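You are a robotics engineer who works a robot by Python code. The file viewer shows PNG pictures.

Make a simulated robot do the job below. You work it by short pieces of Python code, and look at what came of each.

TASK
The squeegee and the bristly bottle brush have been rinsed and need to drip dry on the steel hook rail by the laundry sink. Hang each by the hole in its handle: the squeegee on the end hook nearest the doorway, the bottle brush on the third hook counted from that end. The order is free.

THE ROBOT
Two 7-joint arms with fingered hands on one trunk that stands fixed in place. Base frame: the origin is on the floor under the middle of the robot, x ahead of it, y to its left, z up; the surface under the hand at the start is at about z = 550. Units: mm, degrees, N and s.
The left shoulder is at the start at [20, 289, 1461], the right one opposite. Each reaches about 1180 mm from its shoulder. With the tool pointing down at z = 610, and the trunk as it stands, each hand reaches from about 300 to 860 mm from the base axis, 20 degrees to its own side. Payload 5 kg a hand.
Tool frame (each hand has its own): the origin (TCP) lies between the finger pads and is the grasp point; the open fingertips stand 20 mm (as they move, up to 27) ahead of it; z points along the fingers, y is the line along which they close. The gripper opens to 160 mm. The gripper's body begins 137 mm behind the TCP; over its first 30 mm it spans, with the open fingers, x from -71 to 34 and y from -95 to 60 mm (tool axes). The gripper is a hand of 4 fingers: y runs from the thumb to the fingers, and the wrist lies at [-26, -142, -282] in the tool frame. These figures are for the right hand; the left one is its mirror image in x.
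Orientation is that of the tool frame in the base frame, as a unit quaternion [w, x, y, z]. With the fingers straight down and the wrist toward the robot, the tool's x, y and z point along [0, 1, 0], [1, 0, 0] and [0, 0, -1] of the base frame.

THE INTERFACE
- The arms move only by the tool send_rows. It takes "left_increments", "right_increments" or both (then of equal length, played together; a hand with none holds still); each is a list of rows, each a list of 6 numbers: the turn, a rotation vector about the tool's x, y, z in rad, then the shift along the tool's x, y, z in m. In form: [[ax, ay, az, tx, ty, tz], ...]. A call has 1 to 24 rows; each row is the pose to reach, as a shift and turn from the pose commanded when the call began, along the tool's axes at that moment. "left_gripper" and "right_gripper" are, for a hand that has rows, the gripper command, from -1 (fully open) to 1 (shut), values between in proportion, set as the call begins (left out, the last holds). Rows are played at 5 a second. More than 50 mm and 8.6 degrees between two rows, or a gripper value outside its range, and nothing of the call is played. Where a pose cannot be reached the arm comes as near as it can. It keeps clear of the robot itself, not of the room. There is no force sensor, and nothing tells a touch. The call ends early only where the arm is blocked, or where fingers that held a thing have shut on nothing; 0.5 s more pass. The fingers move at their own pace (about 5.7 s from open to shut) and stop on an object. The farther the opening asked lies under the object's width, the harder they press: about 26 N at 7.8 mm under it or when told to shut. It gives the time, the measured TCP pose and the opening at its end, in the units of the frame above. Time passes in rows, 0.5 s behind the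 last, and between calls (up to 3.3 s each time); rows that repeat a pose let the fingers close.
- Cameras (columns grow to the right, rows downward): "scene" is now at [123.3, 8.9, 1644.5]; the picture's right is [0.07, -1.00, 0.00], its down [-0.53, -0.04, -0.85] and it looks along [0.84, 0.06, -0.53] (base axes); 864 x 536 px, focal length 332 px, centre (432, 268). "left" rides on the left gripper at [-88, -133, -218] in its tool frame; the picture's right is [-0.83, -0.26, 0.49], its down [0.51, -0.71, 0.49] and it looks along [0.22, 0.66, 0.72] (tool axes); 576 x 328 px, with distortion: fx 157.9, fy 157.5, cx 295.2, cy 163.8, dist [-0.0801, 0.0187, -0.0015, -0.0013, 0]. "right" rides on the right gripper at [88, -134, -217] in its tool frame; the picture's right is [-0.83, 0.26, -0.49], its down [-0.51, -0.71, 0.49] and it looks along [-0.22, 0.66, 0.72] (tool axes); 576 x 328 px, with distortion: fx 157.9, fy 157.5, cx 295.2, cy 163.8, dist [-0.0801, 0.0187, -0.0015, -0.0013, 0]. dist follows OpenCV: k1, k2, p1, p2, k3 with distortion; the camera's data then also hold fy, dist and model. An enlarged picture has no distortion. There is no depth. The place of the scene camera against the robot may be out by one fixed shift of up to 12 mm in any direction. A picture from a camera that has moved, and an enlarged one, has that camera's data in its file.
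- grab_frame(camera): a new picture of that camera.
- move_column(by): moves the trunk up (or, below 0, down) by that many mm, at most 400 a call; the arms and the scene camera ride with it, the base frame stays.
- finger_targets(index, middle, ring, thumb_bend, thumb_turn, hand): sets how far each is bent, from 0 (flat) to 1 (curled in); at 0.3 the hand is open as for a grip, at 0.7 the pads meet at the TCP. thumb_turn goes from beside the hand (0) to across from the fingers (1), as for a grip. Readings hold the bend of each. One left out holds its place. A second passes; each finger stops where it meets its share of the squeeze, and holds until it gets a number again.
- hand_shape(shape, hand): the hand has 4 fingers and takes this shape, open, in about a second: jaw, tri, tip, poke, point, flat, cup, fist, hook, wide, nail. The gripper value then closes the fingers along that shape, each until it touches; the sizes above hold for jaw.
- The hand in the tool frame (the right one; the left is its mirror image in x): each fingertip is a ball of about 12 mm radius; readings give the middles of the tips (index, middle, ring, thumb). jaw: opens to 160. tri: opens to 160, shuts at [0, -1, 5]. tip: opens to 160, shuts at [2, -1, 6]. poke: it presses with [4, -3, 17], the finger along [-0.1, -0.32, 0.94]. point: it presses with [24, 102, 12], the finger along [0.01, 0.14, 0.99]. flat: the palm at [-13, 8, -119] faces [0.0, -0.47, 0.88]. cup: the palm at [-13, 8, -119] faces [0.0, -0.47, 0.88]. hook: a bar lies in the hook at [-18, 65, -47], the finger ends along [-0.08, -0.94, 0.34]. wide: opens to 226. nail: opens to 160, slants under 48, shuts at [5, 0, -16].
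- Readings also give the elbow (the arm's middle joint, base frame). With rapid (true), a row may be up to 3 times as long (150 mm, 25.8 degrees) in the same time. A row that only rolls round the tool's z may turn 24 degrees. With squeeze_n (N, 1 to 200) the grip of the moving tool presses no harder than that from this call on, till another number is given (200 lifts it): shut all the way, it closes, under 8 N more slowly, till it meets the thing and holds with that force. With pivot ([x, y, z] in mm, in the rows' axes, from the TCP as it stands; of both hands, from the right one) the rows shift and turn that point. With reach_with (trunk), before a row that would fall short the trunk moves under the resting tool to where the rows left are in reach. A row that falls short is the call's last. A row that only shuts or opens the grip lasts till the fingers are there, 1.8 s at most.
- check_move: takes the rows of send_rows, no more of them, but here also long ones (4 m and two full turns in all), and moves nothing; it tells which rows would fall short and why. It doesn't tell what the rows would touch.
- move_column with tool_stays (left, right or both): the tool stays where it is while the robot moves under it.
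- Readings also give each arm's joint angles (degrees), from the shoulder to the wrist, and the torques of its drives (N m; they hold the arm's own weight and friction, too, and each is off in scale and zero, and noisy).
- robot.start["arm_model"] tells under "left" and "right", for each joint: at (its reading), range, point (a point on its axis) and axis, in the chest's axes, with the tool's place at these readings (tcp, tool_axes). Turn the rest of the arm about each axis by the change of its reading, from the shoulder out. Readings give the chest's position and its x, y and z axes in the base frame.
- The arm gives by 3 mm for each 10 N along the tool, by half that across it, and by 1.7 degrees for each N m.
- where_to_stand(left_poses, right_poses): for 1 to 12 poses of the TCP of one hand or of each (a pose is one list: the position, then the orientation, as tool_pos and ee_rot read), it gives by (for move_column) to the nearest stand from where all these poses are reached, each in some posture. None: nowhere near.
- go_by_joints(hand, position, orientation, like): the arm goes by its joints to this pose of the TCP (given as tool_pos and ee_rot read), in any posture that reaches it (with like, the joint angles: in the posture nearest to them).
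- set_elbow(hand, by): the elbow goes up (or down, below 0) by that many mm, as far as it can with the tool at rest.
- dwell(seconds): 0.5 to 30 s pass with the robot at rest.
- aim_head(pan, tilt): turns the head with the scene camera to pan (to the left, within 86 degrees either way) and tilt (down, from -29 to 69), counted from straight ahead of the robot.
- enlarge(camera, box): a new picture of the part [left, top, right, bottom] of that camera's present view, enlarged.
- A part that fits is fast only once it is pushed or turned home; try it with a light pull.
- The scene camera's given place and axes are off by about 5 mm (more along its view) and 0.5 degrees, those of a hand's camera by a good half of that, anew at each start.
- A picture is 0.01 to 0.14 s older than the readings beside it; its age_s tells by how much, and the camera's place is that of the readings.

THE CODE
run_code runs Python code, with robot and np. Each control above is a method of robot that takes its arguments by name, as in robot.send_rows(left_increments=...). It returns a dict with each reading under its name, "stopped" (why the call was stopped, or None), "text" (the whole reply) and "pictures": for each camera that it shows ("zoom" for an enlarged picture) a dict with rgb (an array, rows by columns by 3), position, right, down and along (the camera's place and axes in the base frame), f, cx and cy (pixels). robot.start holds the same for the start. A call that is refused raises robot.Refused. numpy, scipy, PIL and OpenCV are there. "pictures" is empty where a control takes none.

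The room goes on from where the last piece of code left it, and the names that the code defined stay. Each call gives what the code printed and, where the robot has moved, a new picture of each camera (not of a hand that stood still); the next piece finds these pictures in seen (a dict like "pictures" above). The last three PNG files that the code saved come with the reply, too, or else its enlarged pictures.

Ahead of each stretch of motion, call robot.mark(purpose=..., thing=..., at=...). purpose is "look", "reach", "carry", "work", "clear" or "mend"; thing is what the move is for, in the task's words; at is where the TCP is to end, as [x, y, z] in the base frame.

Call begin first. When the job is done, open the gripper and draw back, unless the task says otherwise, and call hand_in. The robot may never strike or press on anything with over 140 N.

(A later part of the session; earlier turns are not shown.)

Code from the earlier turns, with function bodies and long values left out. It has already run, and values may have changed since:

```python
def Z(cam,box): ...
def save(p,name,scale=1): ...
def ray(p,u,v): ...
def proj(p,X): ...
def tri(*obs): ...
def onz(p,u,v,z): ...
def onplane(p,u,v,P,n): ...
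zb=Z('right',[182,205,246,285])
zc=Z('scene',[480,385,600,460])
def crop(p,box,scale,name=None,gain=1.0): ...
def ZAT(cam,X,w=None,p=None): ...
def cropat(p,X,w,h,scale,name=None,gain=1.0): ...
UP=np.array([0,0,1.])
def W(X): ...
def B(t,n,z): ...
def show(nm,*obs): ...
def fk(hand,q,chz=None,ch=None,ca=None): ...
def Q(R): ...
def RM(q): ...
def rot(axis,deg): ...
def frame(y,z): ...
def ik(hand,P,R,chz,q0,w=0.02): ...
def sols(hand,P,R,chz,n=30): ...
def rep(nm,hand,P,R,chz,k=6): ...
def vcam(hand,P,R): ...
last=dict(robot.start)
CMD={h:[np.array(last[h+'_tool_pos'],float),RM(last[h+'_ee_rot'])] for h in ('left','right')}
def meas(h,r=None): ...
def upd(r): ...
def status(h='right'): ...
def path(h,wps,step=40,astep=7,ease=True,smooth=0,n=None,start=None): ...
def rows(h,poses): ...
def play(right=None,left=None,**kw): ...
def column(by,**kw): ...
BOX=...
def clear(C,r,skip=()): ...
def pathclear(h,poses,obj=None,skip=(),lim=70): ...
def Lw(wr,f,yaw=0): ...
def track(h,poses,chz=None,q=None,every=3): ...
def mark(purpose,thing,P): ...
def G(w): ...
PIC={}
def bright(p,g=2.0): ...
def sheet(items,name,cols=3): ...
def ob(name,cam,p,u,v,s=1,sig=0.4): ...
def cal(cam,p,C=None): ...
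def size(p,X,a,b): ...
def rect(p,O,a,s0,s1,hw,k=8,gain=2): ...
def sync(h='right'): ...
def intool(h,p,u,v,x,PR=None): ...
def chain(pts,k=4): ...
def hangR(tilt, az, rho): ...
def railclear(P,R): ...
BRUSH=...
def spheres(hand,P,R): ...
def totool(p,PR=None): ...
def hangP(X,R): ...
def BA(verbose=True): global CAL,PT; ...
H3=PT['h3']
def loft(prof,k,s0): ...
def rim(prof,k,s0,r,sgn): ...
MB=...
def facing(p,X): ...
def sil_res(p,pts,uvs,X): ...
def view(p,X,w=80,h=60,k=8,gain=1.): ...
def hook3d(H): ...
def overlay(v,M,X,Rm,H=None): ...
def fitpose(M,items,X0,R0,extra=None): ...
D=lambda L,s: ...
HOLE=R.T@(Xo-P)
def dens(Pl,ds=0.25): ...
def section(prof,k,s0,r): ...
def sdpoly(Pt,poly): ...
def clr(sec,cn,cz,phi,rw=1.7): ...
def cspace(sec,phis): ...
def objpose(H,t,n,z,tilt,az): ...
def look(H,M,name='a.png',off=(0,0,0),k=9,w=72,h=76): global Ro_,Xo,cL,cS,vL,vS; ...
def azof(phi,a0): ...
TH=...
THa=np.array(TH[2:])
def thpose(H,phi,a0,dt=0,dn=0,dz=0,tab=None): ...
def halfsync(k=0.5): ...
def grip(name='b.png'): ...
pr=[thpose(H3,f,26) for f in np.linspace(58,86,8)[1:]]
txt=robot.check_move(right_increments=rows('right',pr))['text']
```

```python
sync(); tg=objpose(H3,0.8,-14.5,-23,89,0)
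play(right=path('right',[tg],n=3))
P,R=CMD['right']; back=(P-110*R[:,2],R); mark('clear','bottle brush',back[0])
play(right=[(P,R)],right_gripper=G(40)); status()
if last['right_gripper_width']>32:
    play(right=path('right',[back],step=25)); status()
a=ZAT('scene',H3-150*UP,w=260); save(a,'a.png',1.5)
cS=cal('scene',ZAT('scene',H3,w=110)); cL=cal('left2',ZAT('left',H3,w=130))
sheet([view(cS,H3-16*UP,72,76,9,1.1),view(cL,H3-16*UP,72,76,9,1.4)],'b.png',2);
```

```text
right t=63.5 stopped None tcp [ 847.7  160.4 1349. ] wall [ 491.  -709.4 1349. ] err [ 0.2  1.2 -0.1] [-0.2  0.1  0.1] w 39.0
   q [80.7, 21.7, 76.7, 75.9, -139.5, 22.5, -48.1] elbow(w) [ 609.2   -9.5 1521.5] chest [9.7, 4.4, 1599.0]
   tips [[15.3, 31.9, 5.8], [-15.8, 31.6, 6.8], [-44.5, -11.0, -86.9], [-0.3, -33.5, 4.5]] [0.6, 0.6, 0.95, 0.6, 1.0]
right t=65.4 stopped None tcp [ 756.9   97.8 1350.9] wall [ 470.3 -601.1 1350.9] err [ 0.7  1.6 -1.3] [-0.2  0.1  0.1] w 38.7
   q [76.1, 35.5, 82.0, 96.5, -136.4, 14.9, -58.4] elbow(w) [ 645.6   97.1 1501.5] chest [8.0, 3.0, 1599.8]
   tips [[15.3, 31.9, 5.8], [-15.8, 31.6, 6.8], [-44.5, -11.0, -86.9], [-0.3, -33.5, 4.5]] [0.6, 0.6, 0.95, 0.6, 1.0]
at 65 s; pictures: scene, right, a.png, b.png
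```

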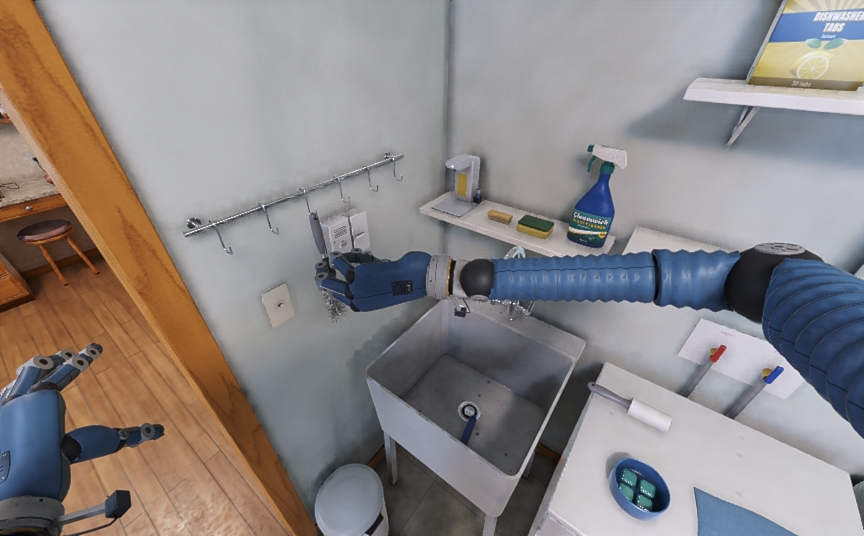

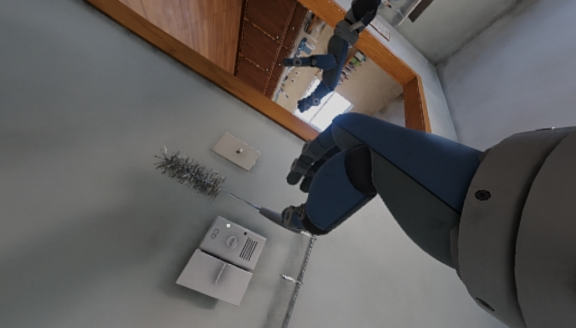

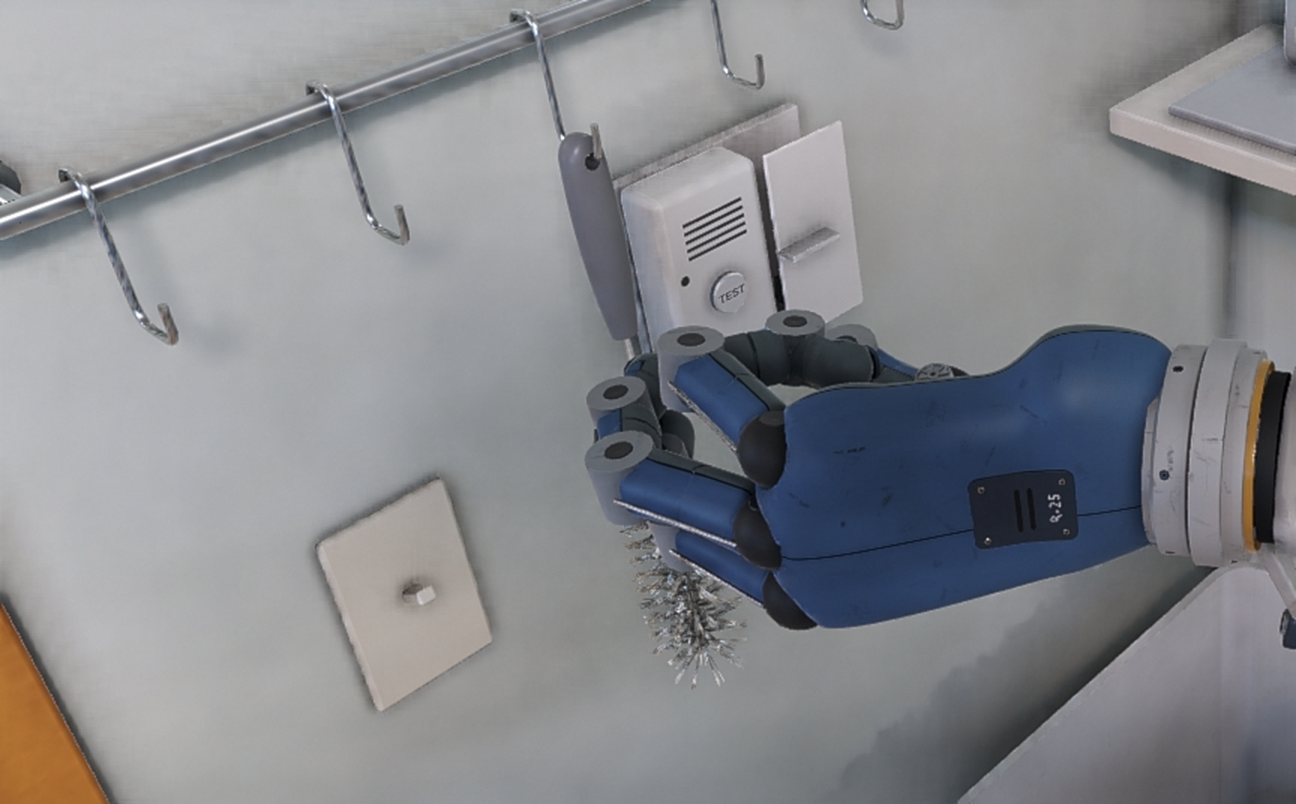

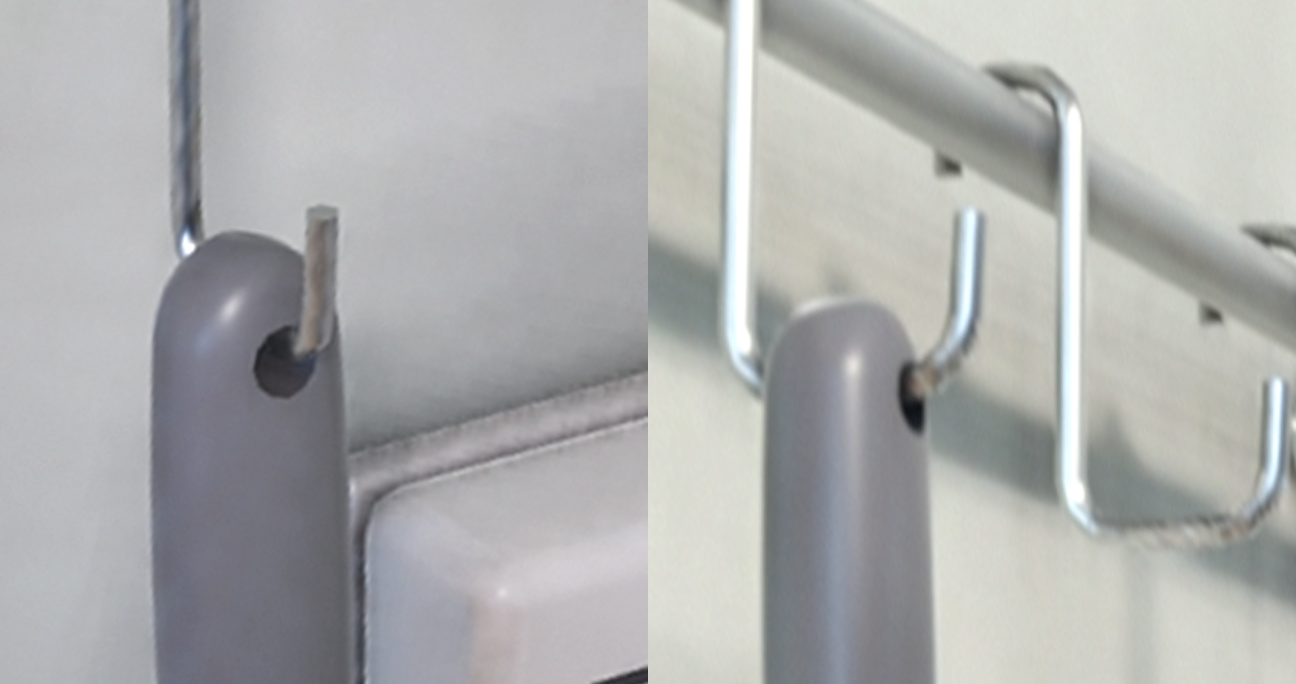

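```python
q9=cal('right',PIC['r990sq']); q6=cal('right',PIC['r690sq']); q6h=cal('right',PIC['r690sqh']); q6b=cal('right',PIC['r690bl']); r0=cal('right',zb); s14=cal('scene',zc)
snow=cal('scene',ZAT('scene',B(730,-360,565),w=100))
for nm,a_,b_ in [('chA',(61,482),(401,270)),('chB',(911,558),(536,568)),('chA2',(37,543),(381,281)),('chB2',(904,609),(516,583))]:
    X,e=tri((q9,a_[0]/2,a_[1]/2),(r0,b_[0]/2,b_[1]/2)); print(nm,W(X),e,W(onz(q9,a_[0]/2,a_[1]/2,560)))
nk=onz(q9,549/2,442/2,560); print('neck',W(nk))
Hs=(PT['sqtop']+PT['sqbot'])/2; Hs[2]=560.5
xs=(nk-Hs); xs/=np.linalg.norm(xs); print(W(Hs),W(xs*100))
sheet([rect(p,Hs,xs,-20,180,22,k=6,gain=g) for p,g in ((q9,2.5),(q6h,2.5),(q6,2.5),(q6b,2.5),(s14,2))],'a.png',1);
save(bright(q6b,2.5),'b.png',2); save(bright(snow,2),'c.png',1.5); print(proj(snow,PT['sqtop'])*1.5)
```

```text
chA [ 604.5 -463.4  541.6] [0.6 0.6] [ 604.  -462.2  560. ]
chB [ 650.6 -215.1  551.5] [0.2 0.2] [ 649.8 -217.6  560. ]
chA2 [ 590.3 -461.7  530.4] [0.1 0.1] [ 589.5 -459.   560. ]
chB2 [ 636.2 -212.6  553.4] [0.1 0.1] [ 635.5 -214.5  560. ]
neck [ 649.2 -343.4  560. ]
[ 756.5 -363.7  560.5] [-98.3  18.6  -0.5]
view [  2.5  10.9 -99.4] lat [18.5 97.6 11.1]
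view [  4.6  22.1 -97.4] lat [18.  95.7 22.6]
view [  4.6  22.1 -97.4] lat [18.  95.7 22.6]
view [  4.6  22.1 -97.4] lat [18.  95.7 22.6]
view [ -2.  -13.1 -99.1] lat [ 18.5  97.4 -13.2]
[678.6 292.8]
at 65 s; pictures: a.png, b.png, c.png
```

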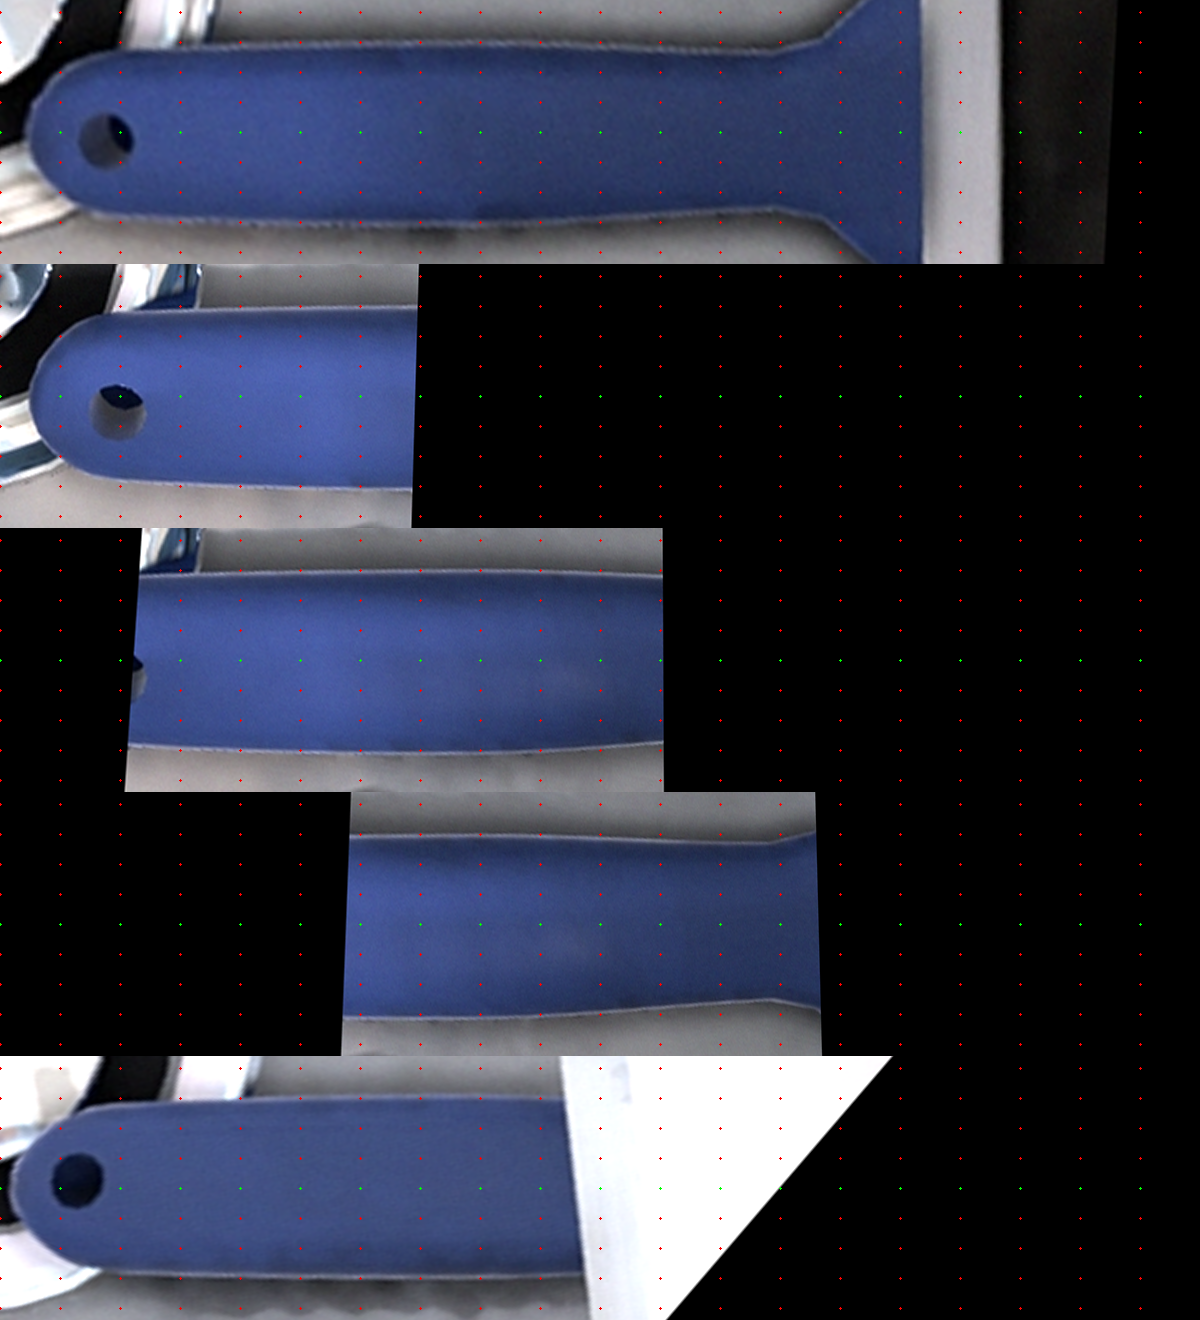

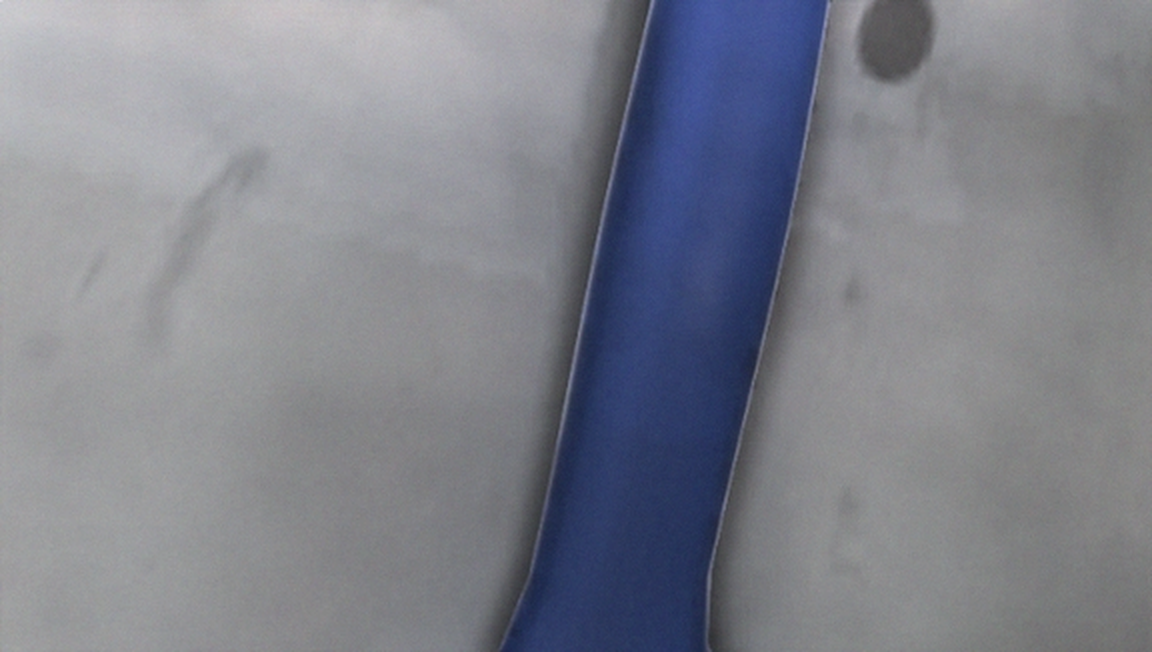

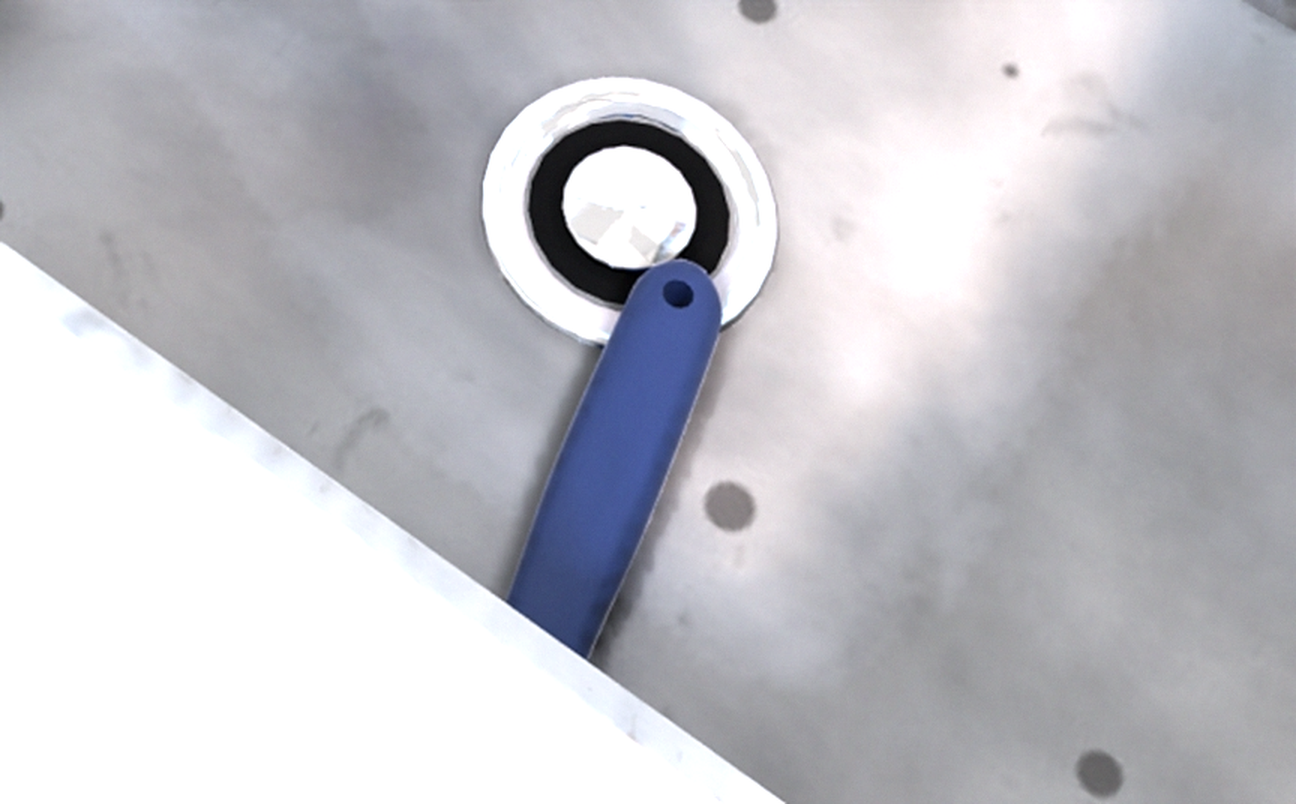

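```python
profS=[(0,3),(2,7.3),(5,10.6),(10,13.0),(15,13.7),(30,14.5),(65,15.2),(90,14.8),(105,14.0),(123,13.0)]
secS=section(profS,.77,15,4.55); cspace(secS,[10,20,30,35,40,45,50,55,60,70,80,88])
xs[2]=0; xs/=np.linalg.norm(xs); Rs=frame(np.cross(-UP,xs),-UP); Ps=Hs+72*xs+2*Rs[:,1]; Ps[2]=569.5; print(W(Ps),W(Rs[:,1]*100))
def armclear(q,chz):
    pts=fk('right',q,chz)[2]; C=np.r_[np.linspace(pts[1],pts[3],8),np.linspace(pts[3],pts[5],12)]; r=np.r_[np.full(8,65),np.linspace(60,42,12)]
    return {k:round(v) for k,v in clear(C,r).items() if v<90}
sync()
pr=path('right',[(Ps+B(0,-15,660),Rs)]); pathclear('right',pr); q=track('right',pr)
p2=path('right',[(Ps,Rs)],start=(Ps+B(0,-15,390),Rs)); q=track('right',p2,chz=1330,q=q); print(armclear(q,1330)); pathclear('right',p2)
print(robot.check_move(right_increments=rows('right',pr))['text'])
```

```text
10  |   2.3 (  1.0,  1.5) |   2.0 (  0.0, -6.0) |  -1.0 ( -4.0,-10.0) |                     |                     |                     |                     |                    
20  |   1.3 (  2.0,  1.0) |   0.8 ( -1.0, -9.0) |   0.2 ( -2.0,-10.0) |                     |                     |                     |                     |                    
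30  |   0.7 (  3.5,  1.5) |  -0.5 ( -1.5, -9.5) |  -0.3 ( -2.5,-11.5) |  -1.3 ( -4.5,-13.0) |                     |                     |                     |                    
35  |  -0.1 (  3.5,  0.0) |  -1.1 ( -1.0, -8.5) |  -0.6 ( -3.0,-12.5) |  -0.6 ( -3.5,-13.0) |                     |                     |                     |                    
40  |  -1.0 (  3.5, -2.0) |                     |  -1.1 ( -3.5,-12.5) |  -0.7 ( -4.0,-14.0) |  -1.2 ( -5.0,-14.5) |                     |                     |                    
45  |                     |                     |                     |  -1.1 ( -4.5,-14.0) |  -0.8 ( -5.0,-15.0) |  -1.0 ( -5.5,-15.0) |                     |                    
50  |                     |                     |                     |  -1.5 ( -5.0,-14.0) |  -1.4 ( -5.5,-14.5) |  -0.9 ( -6.0,-16.0) |  -1.2 ( -7.0,-16.0) |                    
55  |                     |                     |                     |                     |                     |  -1.0 ( -6.5,-16.0) |  -0.7 ( -7.0,-16.5) |                    
60  |                     |                     |                     |                     |                     |                     |  -0.5 ( -8.0,-17.0) |  -1.3 (-10.5,-17.5)
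70  |                     |                     |                     |                     |                     |                     |  -0.0 (-10.0,-18.0) |  -0.1 (-10.5,-18.0)
80  |                     |                     |                     |                     |                     |                     |  -1.2 (-10.0,-16.0) |   0.8 (-12.5,-18.5)
88  |                     |                     |                     |                     |                     |                     |                     |   1.4 (-14.0,-18.5)
[ 685.4 -352.3  569.5] [-18.6 -98.3   0. ]
right 18 {}
0 [  76.   36.   82.   96. -135.   14.  -57.] 0.0 elb [ 645.   96. 1504.]
3 [  71.   41.   91.  103. -128.   -1.  -52.] 0.0 elb [ 648.  142. 1485.]
6 [  68.   45.   99.  107. -124.  -16.  -40.] 0.0 elb [ 648.  174. 1476.]
9 [  70.   47.  100.  106. -115.  -28.  -30.] 0.0 elb [ 653.  189. 1494.]
12 [  73.   48.  100.  100. -103.  -39.  -25.] 0.0 elb [ 657.  191. 1512.]
15 [ 75.  47. 101.  90. -91. -50. -22.] 0.0 elb [ 659.  181. 1521.]
17 [ 75.  46. 101.  86. -88. -54. -21.] 0.0 elb [ 659.  174. 1522.]
0 [ 74.  46. 100.  86. -88. -53. -22.] 0.0 elb [ 658.  174. 1247.]
3 [ 67.  44.  99.  81. -89. -46. -26.] 0.0 elb [ 647.  169. 1202.]
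6 [ 59.  39.  98.  71. -87. -39. -36.] 0.0 elb [ 625.  150. 1147.]
9 [ 51.  31. 102.  55. -81. -35. -52.] 0.0 elb [ 584.  114. 1084.]
11 [ 48.  27. 105.  47. -78. -35. -60.] 0.0 elb [ 563.   94. 1062.]
{'sinkR': -24, 'washer': -2, 'tub': -32}
right 12 {('hand', 'sinkF'): (59, 11), ('hand', 'sinkR'): (18, 11)}
every row is in reach
right fingertips at the last pose, as now bent (base frame): [[750.0, -182.0, 1224.0], [775.0, -199.0, 1223.0], [776.0, -252.0, 1317.0], [726.0, -246.0, 1225.0]]
at 65 s; pictures: scene
```

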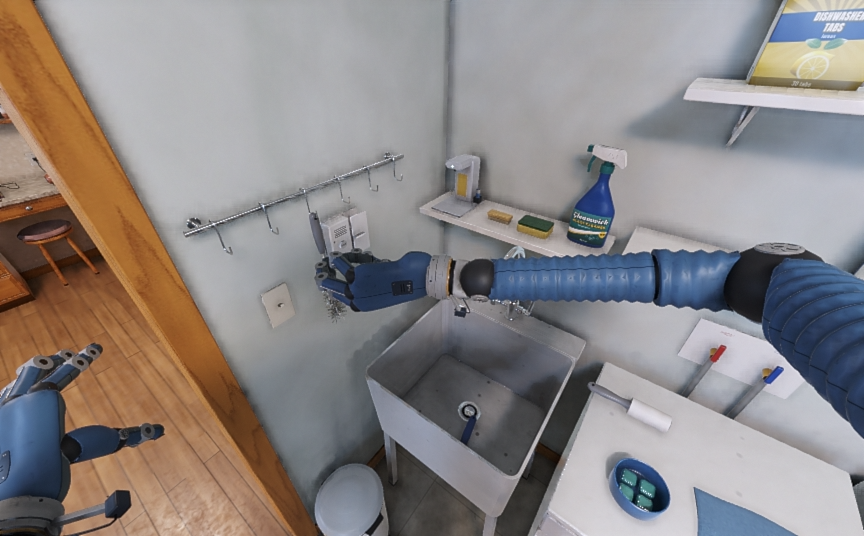

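```python
BOX['sinkR']=([516,-138,700],[985,-122,872]); BOX['sinkR2']=([516,-146,540],[985,-122,700])
for chz in (1250,1330):
  for q3 in (-15,0,15,30):
    q,e=ik('right',Ps,Rs,chz,[85,10,q3,55,-100,20,20],w=0.02); pts=fk('right',q,chz)[2]
    print(chz,np.round(q),round(e,1),np.round(W(pts[3])),armclear(q,chz))
q,e=ik('right',Ps,Rs,1300,[85,10,0,55,-100,20,20],w=0.02)
qup=track('right',path('right',[(Ps+B(-15,-25,380),Rs)],start=(Ps,Rs)),chz=1300,q=q)
q0=np.array(last['right_joint angles'])
ps=[fk('right',q0+(qup-q0)*s,1600)[:2] for s in np.linspace(0,1,15)]
pathclear('right',ps,lim=150); print(np.array([W(p[0]) for p in ps]))
```

```text
1250 [ 89.   4.  -3.  62. -97.  35.  46.] 0.0 [ 560.  -95. 1205.] {'sinkR': 25, 'washer': 81}
1250 [  89.    7.    1.   62. -102.   33.   47.] 0.0 [ 570.  -83. 1205.] {'sinkR': 24, 'washer': 78}
1250 [  88.    9.    4.   62. -106.   31.   48.] 0.0 [ 578.  -72. 1205.] {'sinkR': 23, 'washer': 75}
1250 [  88.   11.    7.   62. -111.   29.   49.] 0.0 [ 585.  -62. 1204.] {'sinkR': 22, 'washer': 73}
1330 [ 76.   3.  -6.  47. -98.  37.  51.] 0.0 [ 541.  -87. 1192.] {'sinkR': 24, 'washer': 78}
1330 [  76.    5.   -1.   47. -103.   35.   52.] 0.0 [ 549.  -77. 1193.] {'sinkR': 23, 'washer': 76}
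1330 [  76.    7.    3.   47. -108.   33.   53.] 0.0 [ 556.  -69. 1193.] {'sinkR': 21, 'washer': 73}
1330 [  76.    9.    7.   47. -113.   31.   54.] 0.0 [ 562.  -61. 1192.] {'sinkR': 20, 'washer': 71}
0 [  83.    6.    0.   56. -102.   33.   48.] 0.0 elb [ 562.  -82. 1214.]
3 [  97.    6.    0.   70. -102.   32.   47.] 0.0 elb [ 569.  -87. 1320.]
6 [ 110.    4.   -2.   81. -104.   33.   52.] 0.0 elb [ 549.  -86. 1423.]
9 [ 122.    1.   -6.   87. -108.   38.   61.] 0.0 elb [ 507.  -82. 1508.]
11 [ 126.   -1.   -7.   88. -110.   40.   64.] 0.0 elb [ 490.  -80. 1533.]
right 15 {('hand', 'co'): (128, 0), ('hand', 'shelf'): (126, 14), ('hand', 'tap'): (137, 14), ('hand', 'hook1'): (146, 1), ('hand', 'hook2'): (104, 0), ('hand', 'hook3'): (104, 0), ('hand', 'hook4'): (147, 0)}
[[ 467.1 -596.  1357.2]
 [ 431.5 -594.9 1322.9]
 [ 402.9 -587.9 1288.7]
 [ 382.4 -575.9 1255.5]
 [ 370.9 -559.9 1224.2]
 [ 368.8 -541.  1196. ]
 [ 376.1 -520.3 1172.1]
 [ 392.5 -498.7 1153.6]
 [ 417.1 -477.2 1141.5]
 [ 449.  -456.6 1137. ]
 [ 487.  -437.3 1140.7]
 [ 529.7 -419.8 1153.4]
 [ 575.6 -404.  1175.6]
 [ 623.  -390.  1207.6]
 [ 670.4 -377.3 1249.5]]
at 65 s; pictures: none, as the robot has not moved
```

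```python
mark('reach','squeegee',Ps)
Pab=Ps+B(-15,-25,680)
r=upd(robot.go_by_joints(hand='right',position=[float(x) for x in Pab],orientation=Q(Rs),like=[float(x) for x in qup])); CMD['right']=[Pab,Rs]; status()
if np.linalg.norm(meas('right')[0]-Pab)<12 and last['right_elbow'][2]>1750:
    column(1300-last['chest position'][2]); status()
    a=ZAT('right',B(700,-352,562)); save(bright(a,2),'a.png',2)
    qa=cal('right',a); print(proj(qa,PT['sqtop'])*2)
```

```text
right t=69.9 stopped None tcp [ 742.7 -201.5 1249.5] wall [ 670.3 -378.  1249.5] err [-0.1 -0.7  0. ] [0.2 0.2 0.1] w 38.7
   q [126.6, -0.9, -7.2, 89.1, -109.1, 39.7, 63.3] elbow(w) [ 486.9  -77.4 1836.4] chest [9.4, 3.4, 1600.2]
   tips [[15.3, 31.9, 5.8], [-15.8, 31.6, 6.8], [-44.5, -11.0, -86.9], [-0.3, -33.5, 4.5]] [0.6, 0.6, 0.95, 0.6, 1.0]
right t=74.4 stopped None tcp [ 742.7 -201.8  950. ] wall [ 670.5 -377.8  950. ] err [ 0.1 -0.5  0.5] [0.1 0.1 0.1] w 38.7
   q [126.5, -0.6, -6.8, 88.8, -109.7, 39.4, 63.7] elbow(w) [ 488.5  -77.1 1539.3] chest [7.0, 1.8, 1300.2]
   tips [[15.3, 31.9, 5.8], [-15.8, 31.6, 6.8], [-44.5, -11.0, -86.9], [-0.3, -33.5, 4.5]] [0.6, 0.6, 0.95, 0.6, 1.0]
[770.1 370.1]
at 74 s; pictures: scene, right, left, a.png
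```

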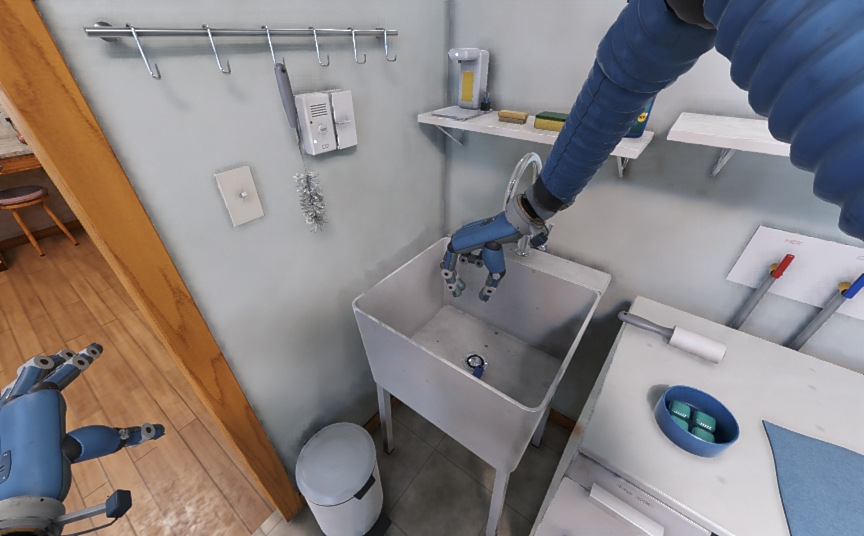

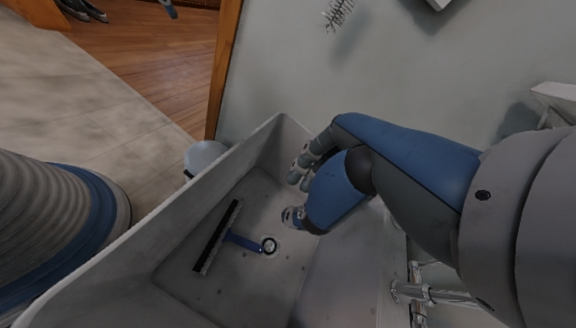

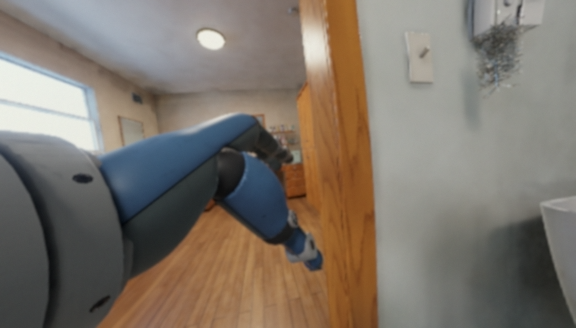

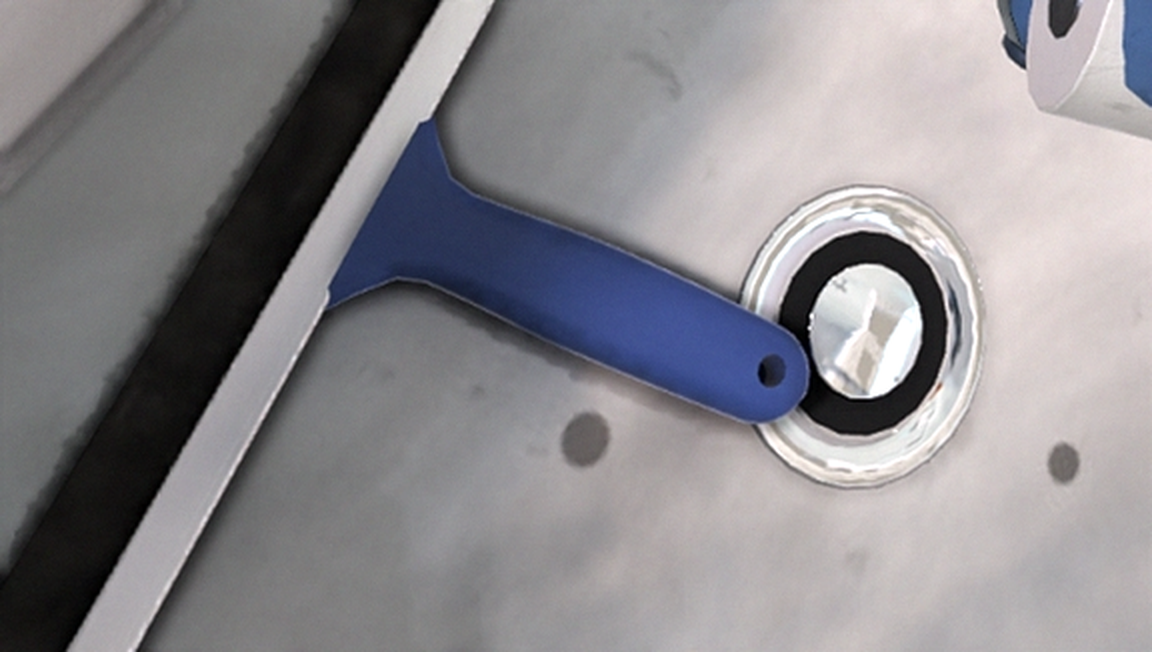

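```python
PIC['r950sq']=a
sync(); pr=path('right',[(Ps+B(-3,-8,140),Rs),(Ps+B(0,0,45),Rs)],smooth=1)
txt=robot.check_move(right_increments=rows('right',pr))['text']; print(txt[:60])
if txt.startswith('every row'):
    play(right=pr,right_gripper=G(58)); status()
    q,e=ik('right',Ps,Rs,1300,last['right_joint angles']); print(armclear(last['right_joint angles'],1300),armclear(q,1300))
    a=ZAT('right',B(680,-352,562),w=130); save(bright(a,2),'a.png',2)
    qa=cal('right',a); sheet([rect(qa,Hs,xs,-20,180,22,k=6,gain=2.5),rect(cal('right',PIC['r950sq']),Hs,xs,-20,180,22,k=6,gain=2.)],'b.png',1)
    c=ZAT('scene',B(700,-200,860),w=200); save(c,'c.png',1.2)
```

```text
every row is in reach
right fingertips at the last pose, as 
right t=77.6 stopped None tcp [ 734.8 -231.5  616.2] wall [ 685.7 -351.1  616.2] err [0.4 1.2 1.7] [-0.1 -0.1 -0.2] w 55.1
   q [89.2, 6.8, 0.3, 63.6, -100.0, 33.0, 44.3] elbow(w) [ 571.2  -83.5 1259.6] chest [7.0, 0.6, 1299.3]
   tips [[15.5, 41.1, 5.7], [-14.9, 40.7, 7.0], [-44.5, -11.0, -86.9], [0.1, -43.5, 4.5]] [0.56, 0.55, 0.95, 0.56, 1.0]
{'sinkR': 38} {'sinkR': 24, 'washer': 78}
view [ -8.2 -43.5 -89.7] lat [ 16.7  88.1 -44.3]
view [ -3.2 -16.8 -98.5] lat [ 18.3  96.8 -17.1]
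at 78 s; pictures: scene, right, a.png, b.png, c.png
```

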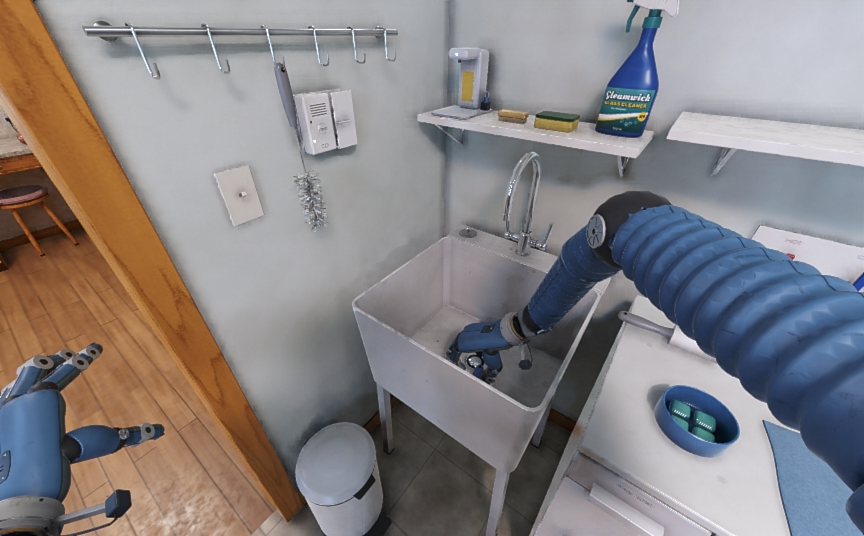

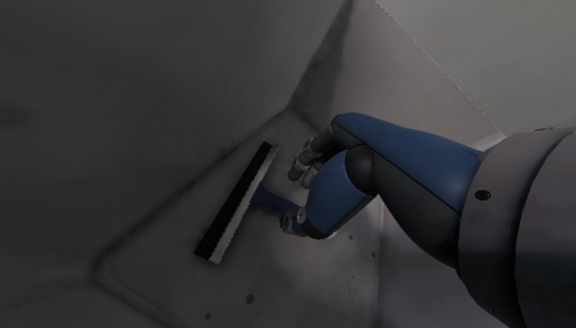

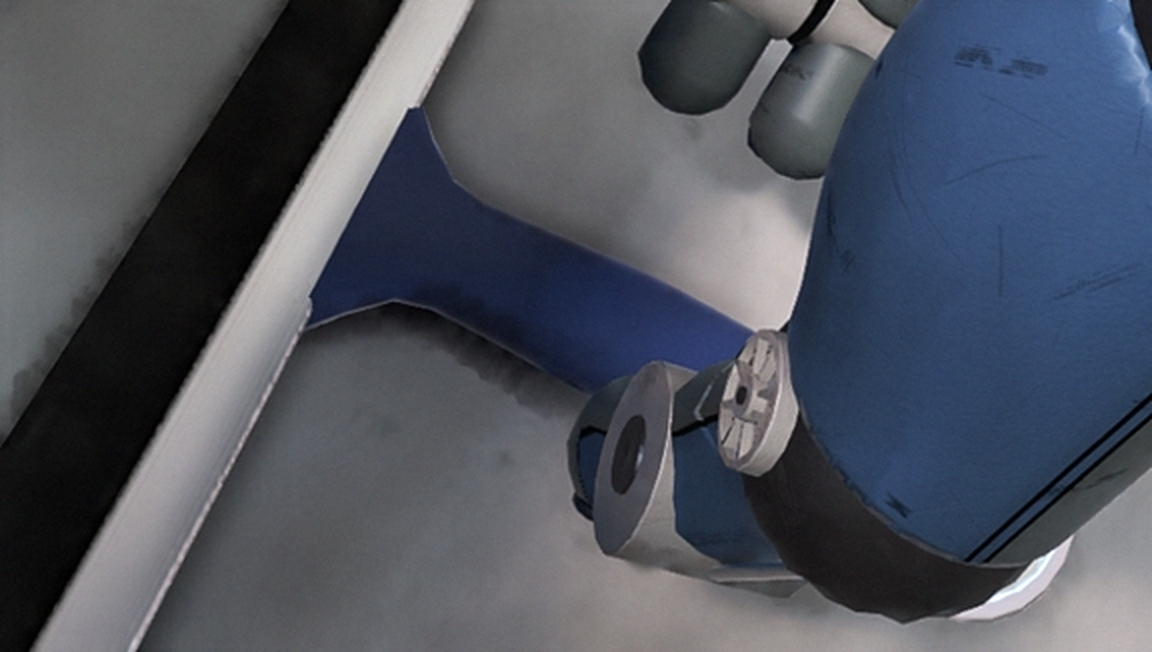

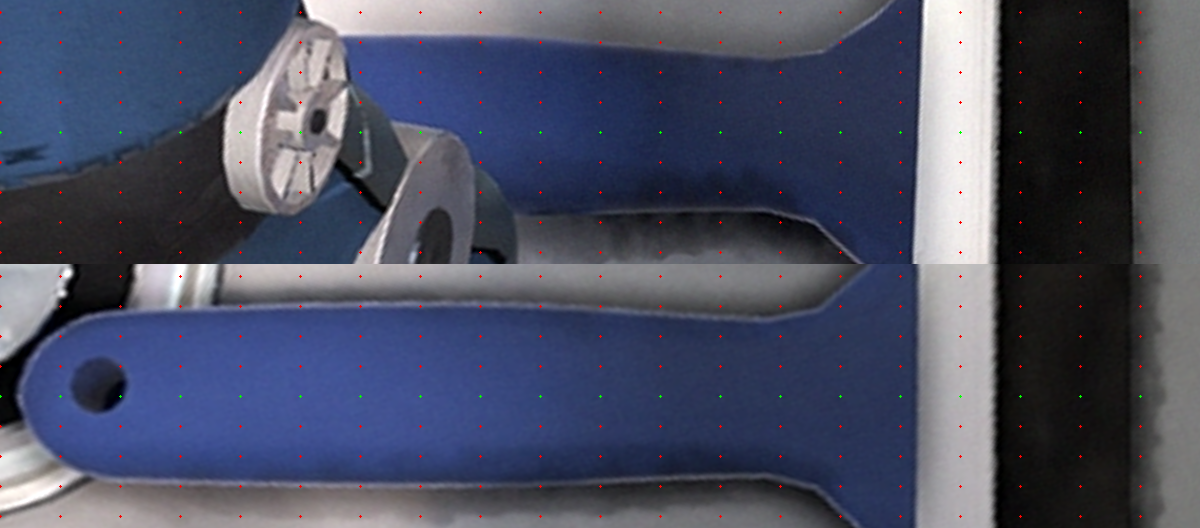

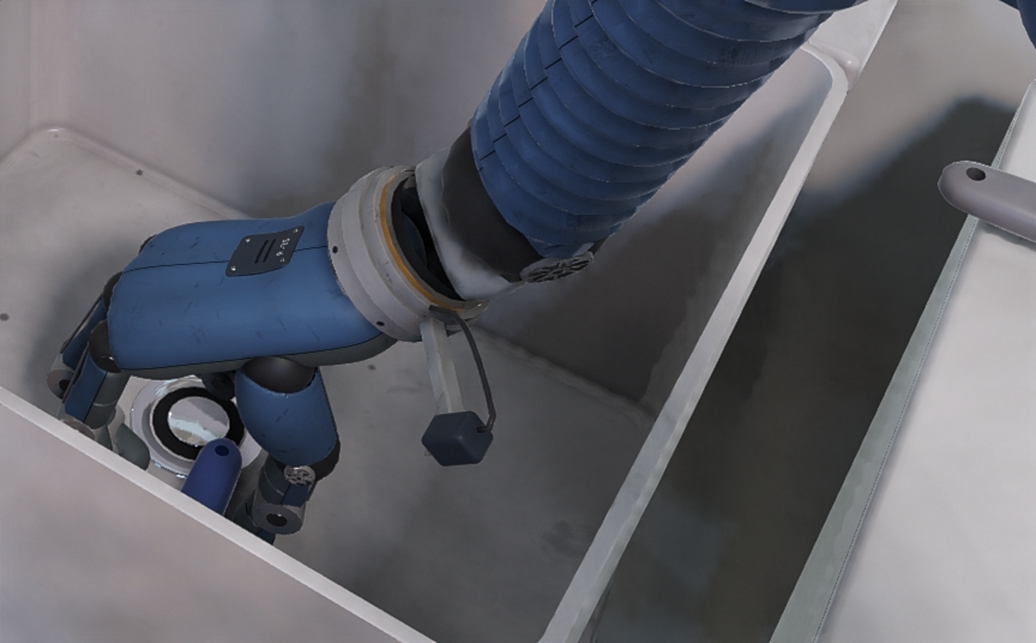

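```python
sync(); play(right=path('right',[(Ps,Rs)],step=14)); status()
a=ZAT('right',B(680,-352,562),w=130); save(bright(a,2),'a.png',2)
qa=cal('right',a); sheet([rect(qa,Hs,xs,-20,180,22,k=6,gain=2.5)],'b.png',1); print(last['right_joint torques'])
```

```text
right t=79.4 stopped None tcp [ 735.2 -228.8  570.8] wall [ 684.1 -353.3  570.8] err [-1.3 -1.   1.3] [ 0.1  0.1 -0.2] w 57.5
   q [82.4, 5.4, -1.0, 55.2, -100.3, 34.2, 47.4] elbow(w) [ 559.9  -83.6 1206.7] chest [6.4, 2.2, 1299.9]
   tips [[15.5, 41.1, 5.7], [-15.9, 41.1, 6.2], [-44.5, -11.0, -86.9], [0.1, -43.5, 4.5]] [0.56, 0.56, 0.95, 0.56, 1.0]
view [ -9.3 -49.1 -86.6] lat [ 16.1  85.1 -50. ]
[48.14, -1.18, 2.07, -12.37, 0.98, 1.65, -0.23]
at 79 s; pictures: scene, right, a.png, b.png
```

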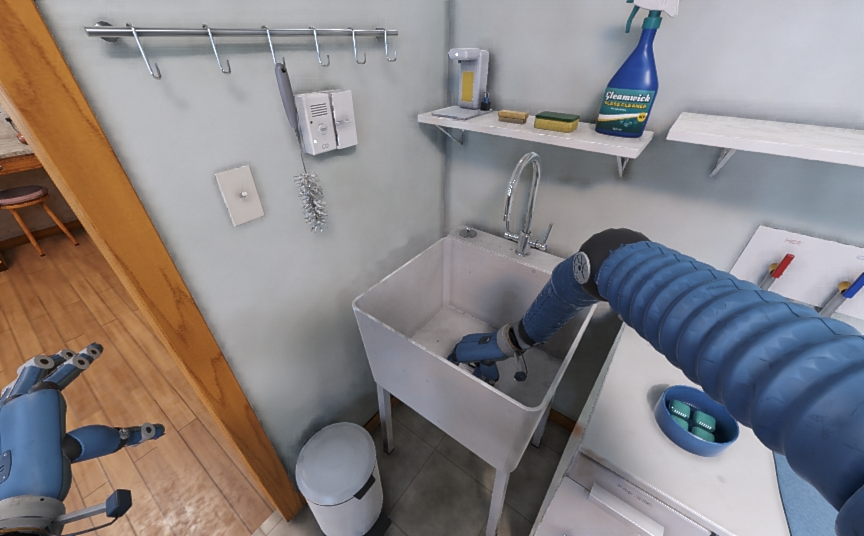

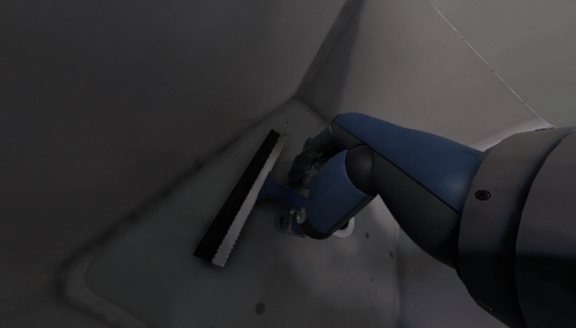

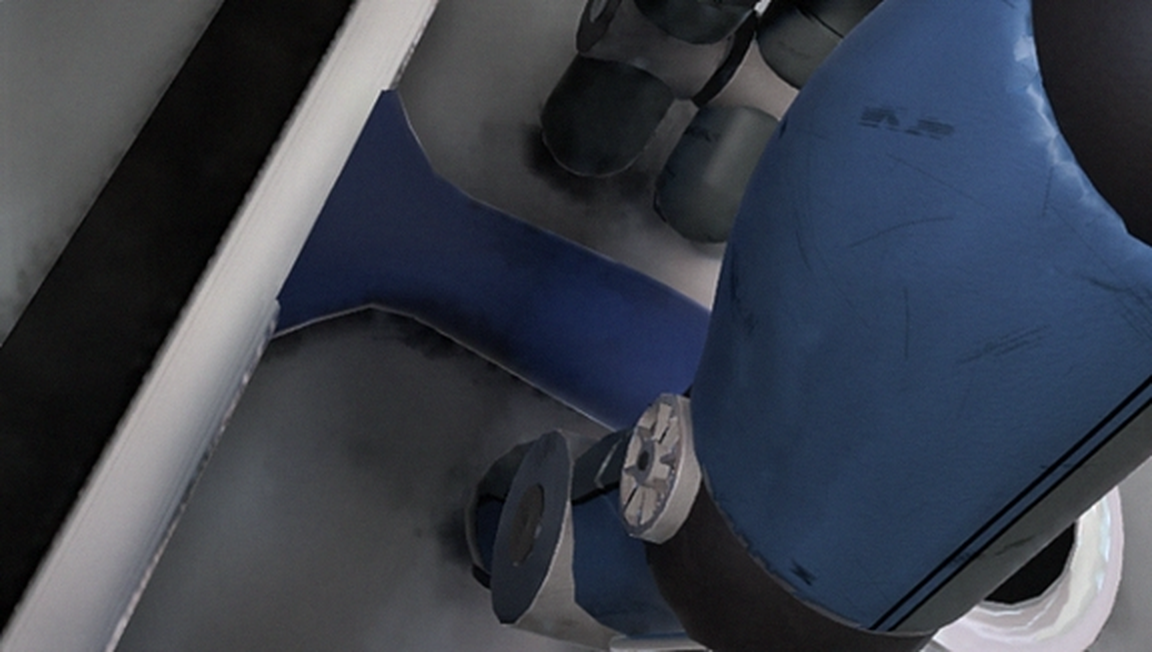

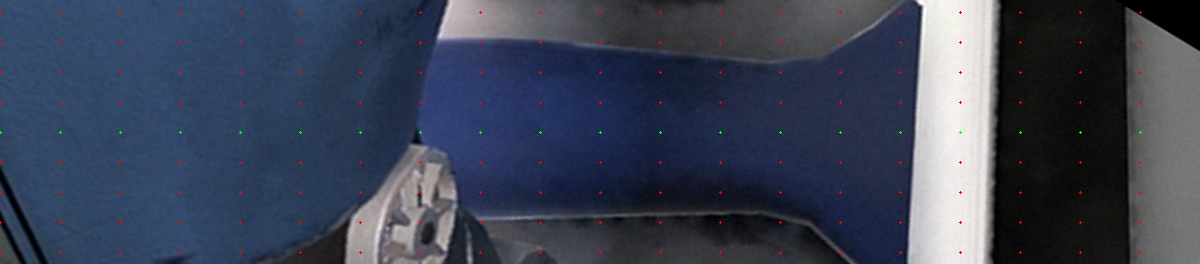

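```python
P,R=CMD['right']
play(right=[(P-1.2*UP,R),(P-2.4*UP,R)]+[(P-2.4*UP,R)]*6,right_gripper=1); status(); print(last['right_joint torques'])
a=ZAT('right',B(680,-352,562),w=130); save(bright(a,2),'a.png',2)
qa=cal('right',a); sheet([rect(qa,Hs,xs,-20,180,22,k=6,gain=2.5)],'b.png',1)
def grip(name='b.png',g=1.5):
    z=Z('right',[180,120,330,275]); save(bright(z,g),name,1.5); return z
gs0=grip('c.png',2.5); PRs=meas('right')
```

```text
right t=81.7 stopped None tcp [ 735.7 -230.4  569.3] wall [ 685.6 -352.5  569.3] err [ 0.2 -0.2  2.2] [ 0.6 -0.1 -0. ] w 19.8
   q [82.4, 5.2, -1.6, 54.8, -100.7, 34.2, 48.4] elbow(w) [ 555.3  -86.2 1207.3] chest [4.9, 2.8, 1299.3]
   tips [[15.0, 18.9, 5.7], [-14.8, 19.3, 5.8], [-44.9, -11.6, -95.3], [0.0, -29.7, 5.5]] [0.66, 0.67, 0.98, 0.63, 1.0]
[44.99, -1.27, 2.39, -10.19, 1.26, 1.46, -0.31]
view [ -9.2 -48.4 -87. ] lat [ 16.2  85.5 -49.3]
at 82 s; pictures: scene, right, a.png, b.png, c.png
```

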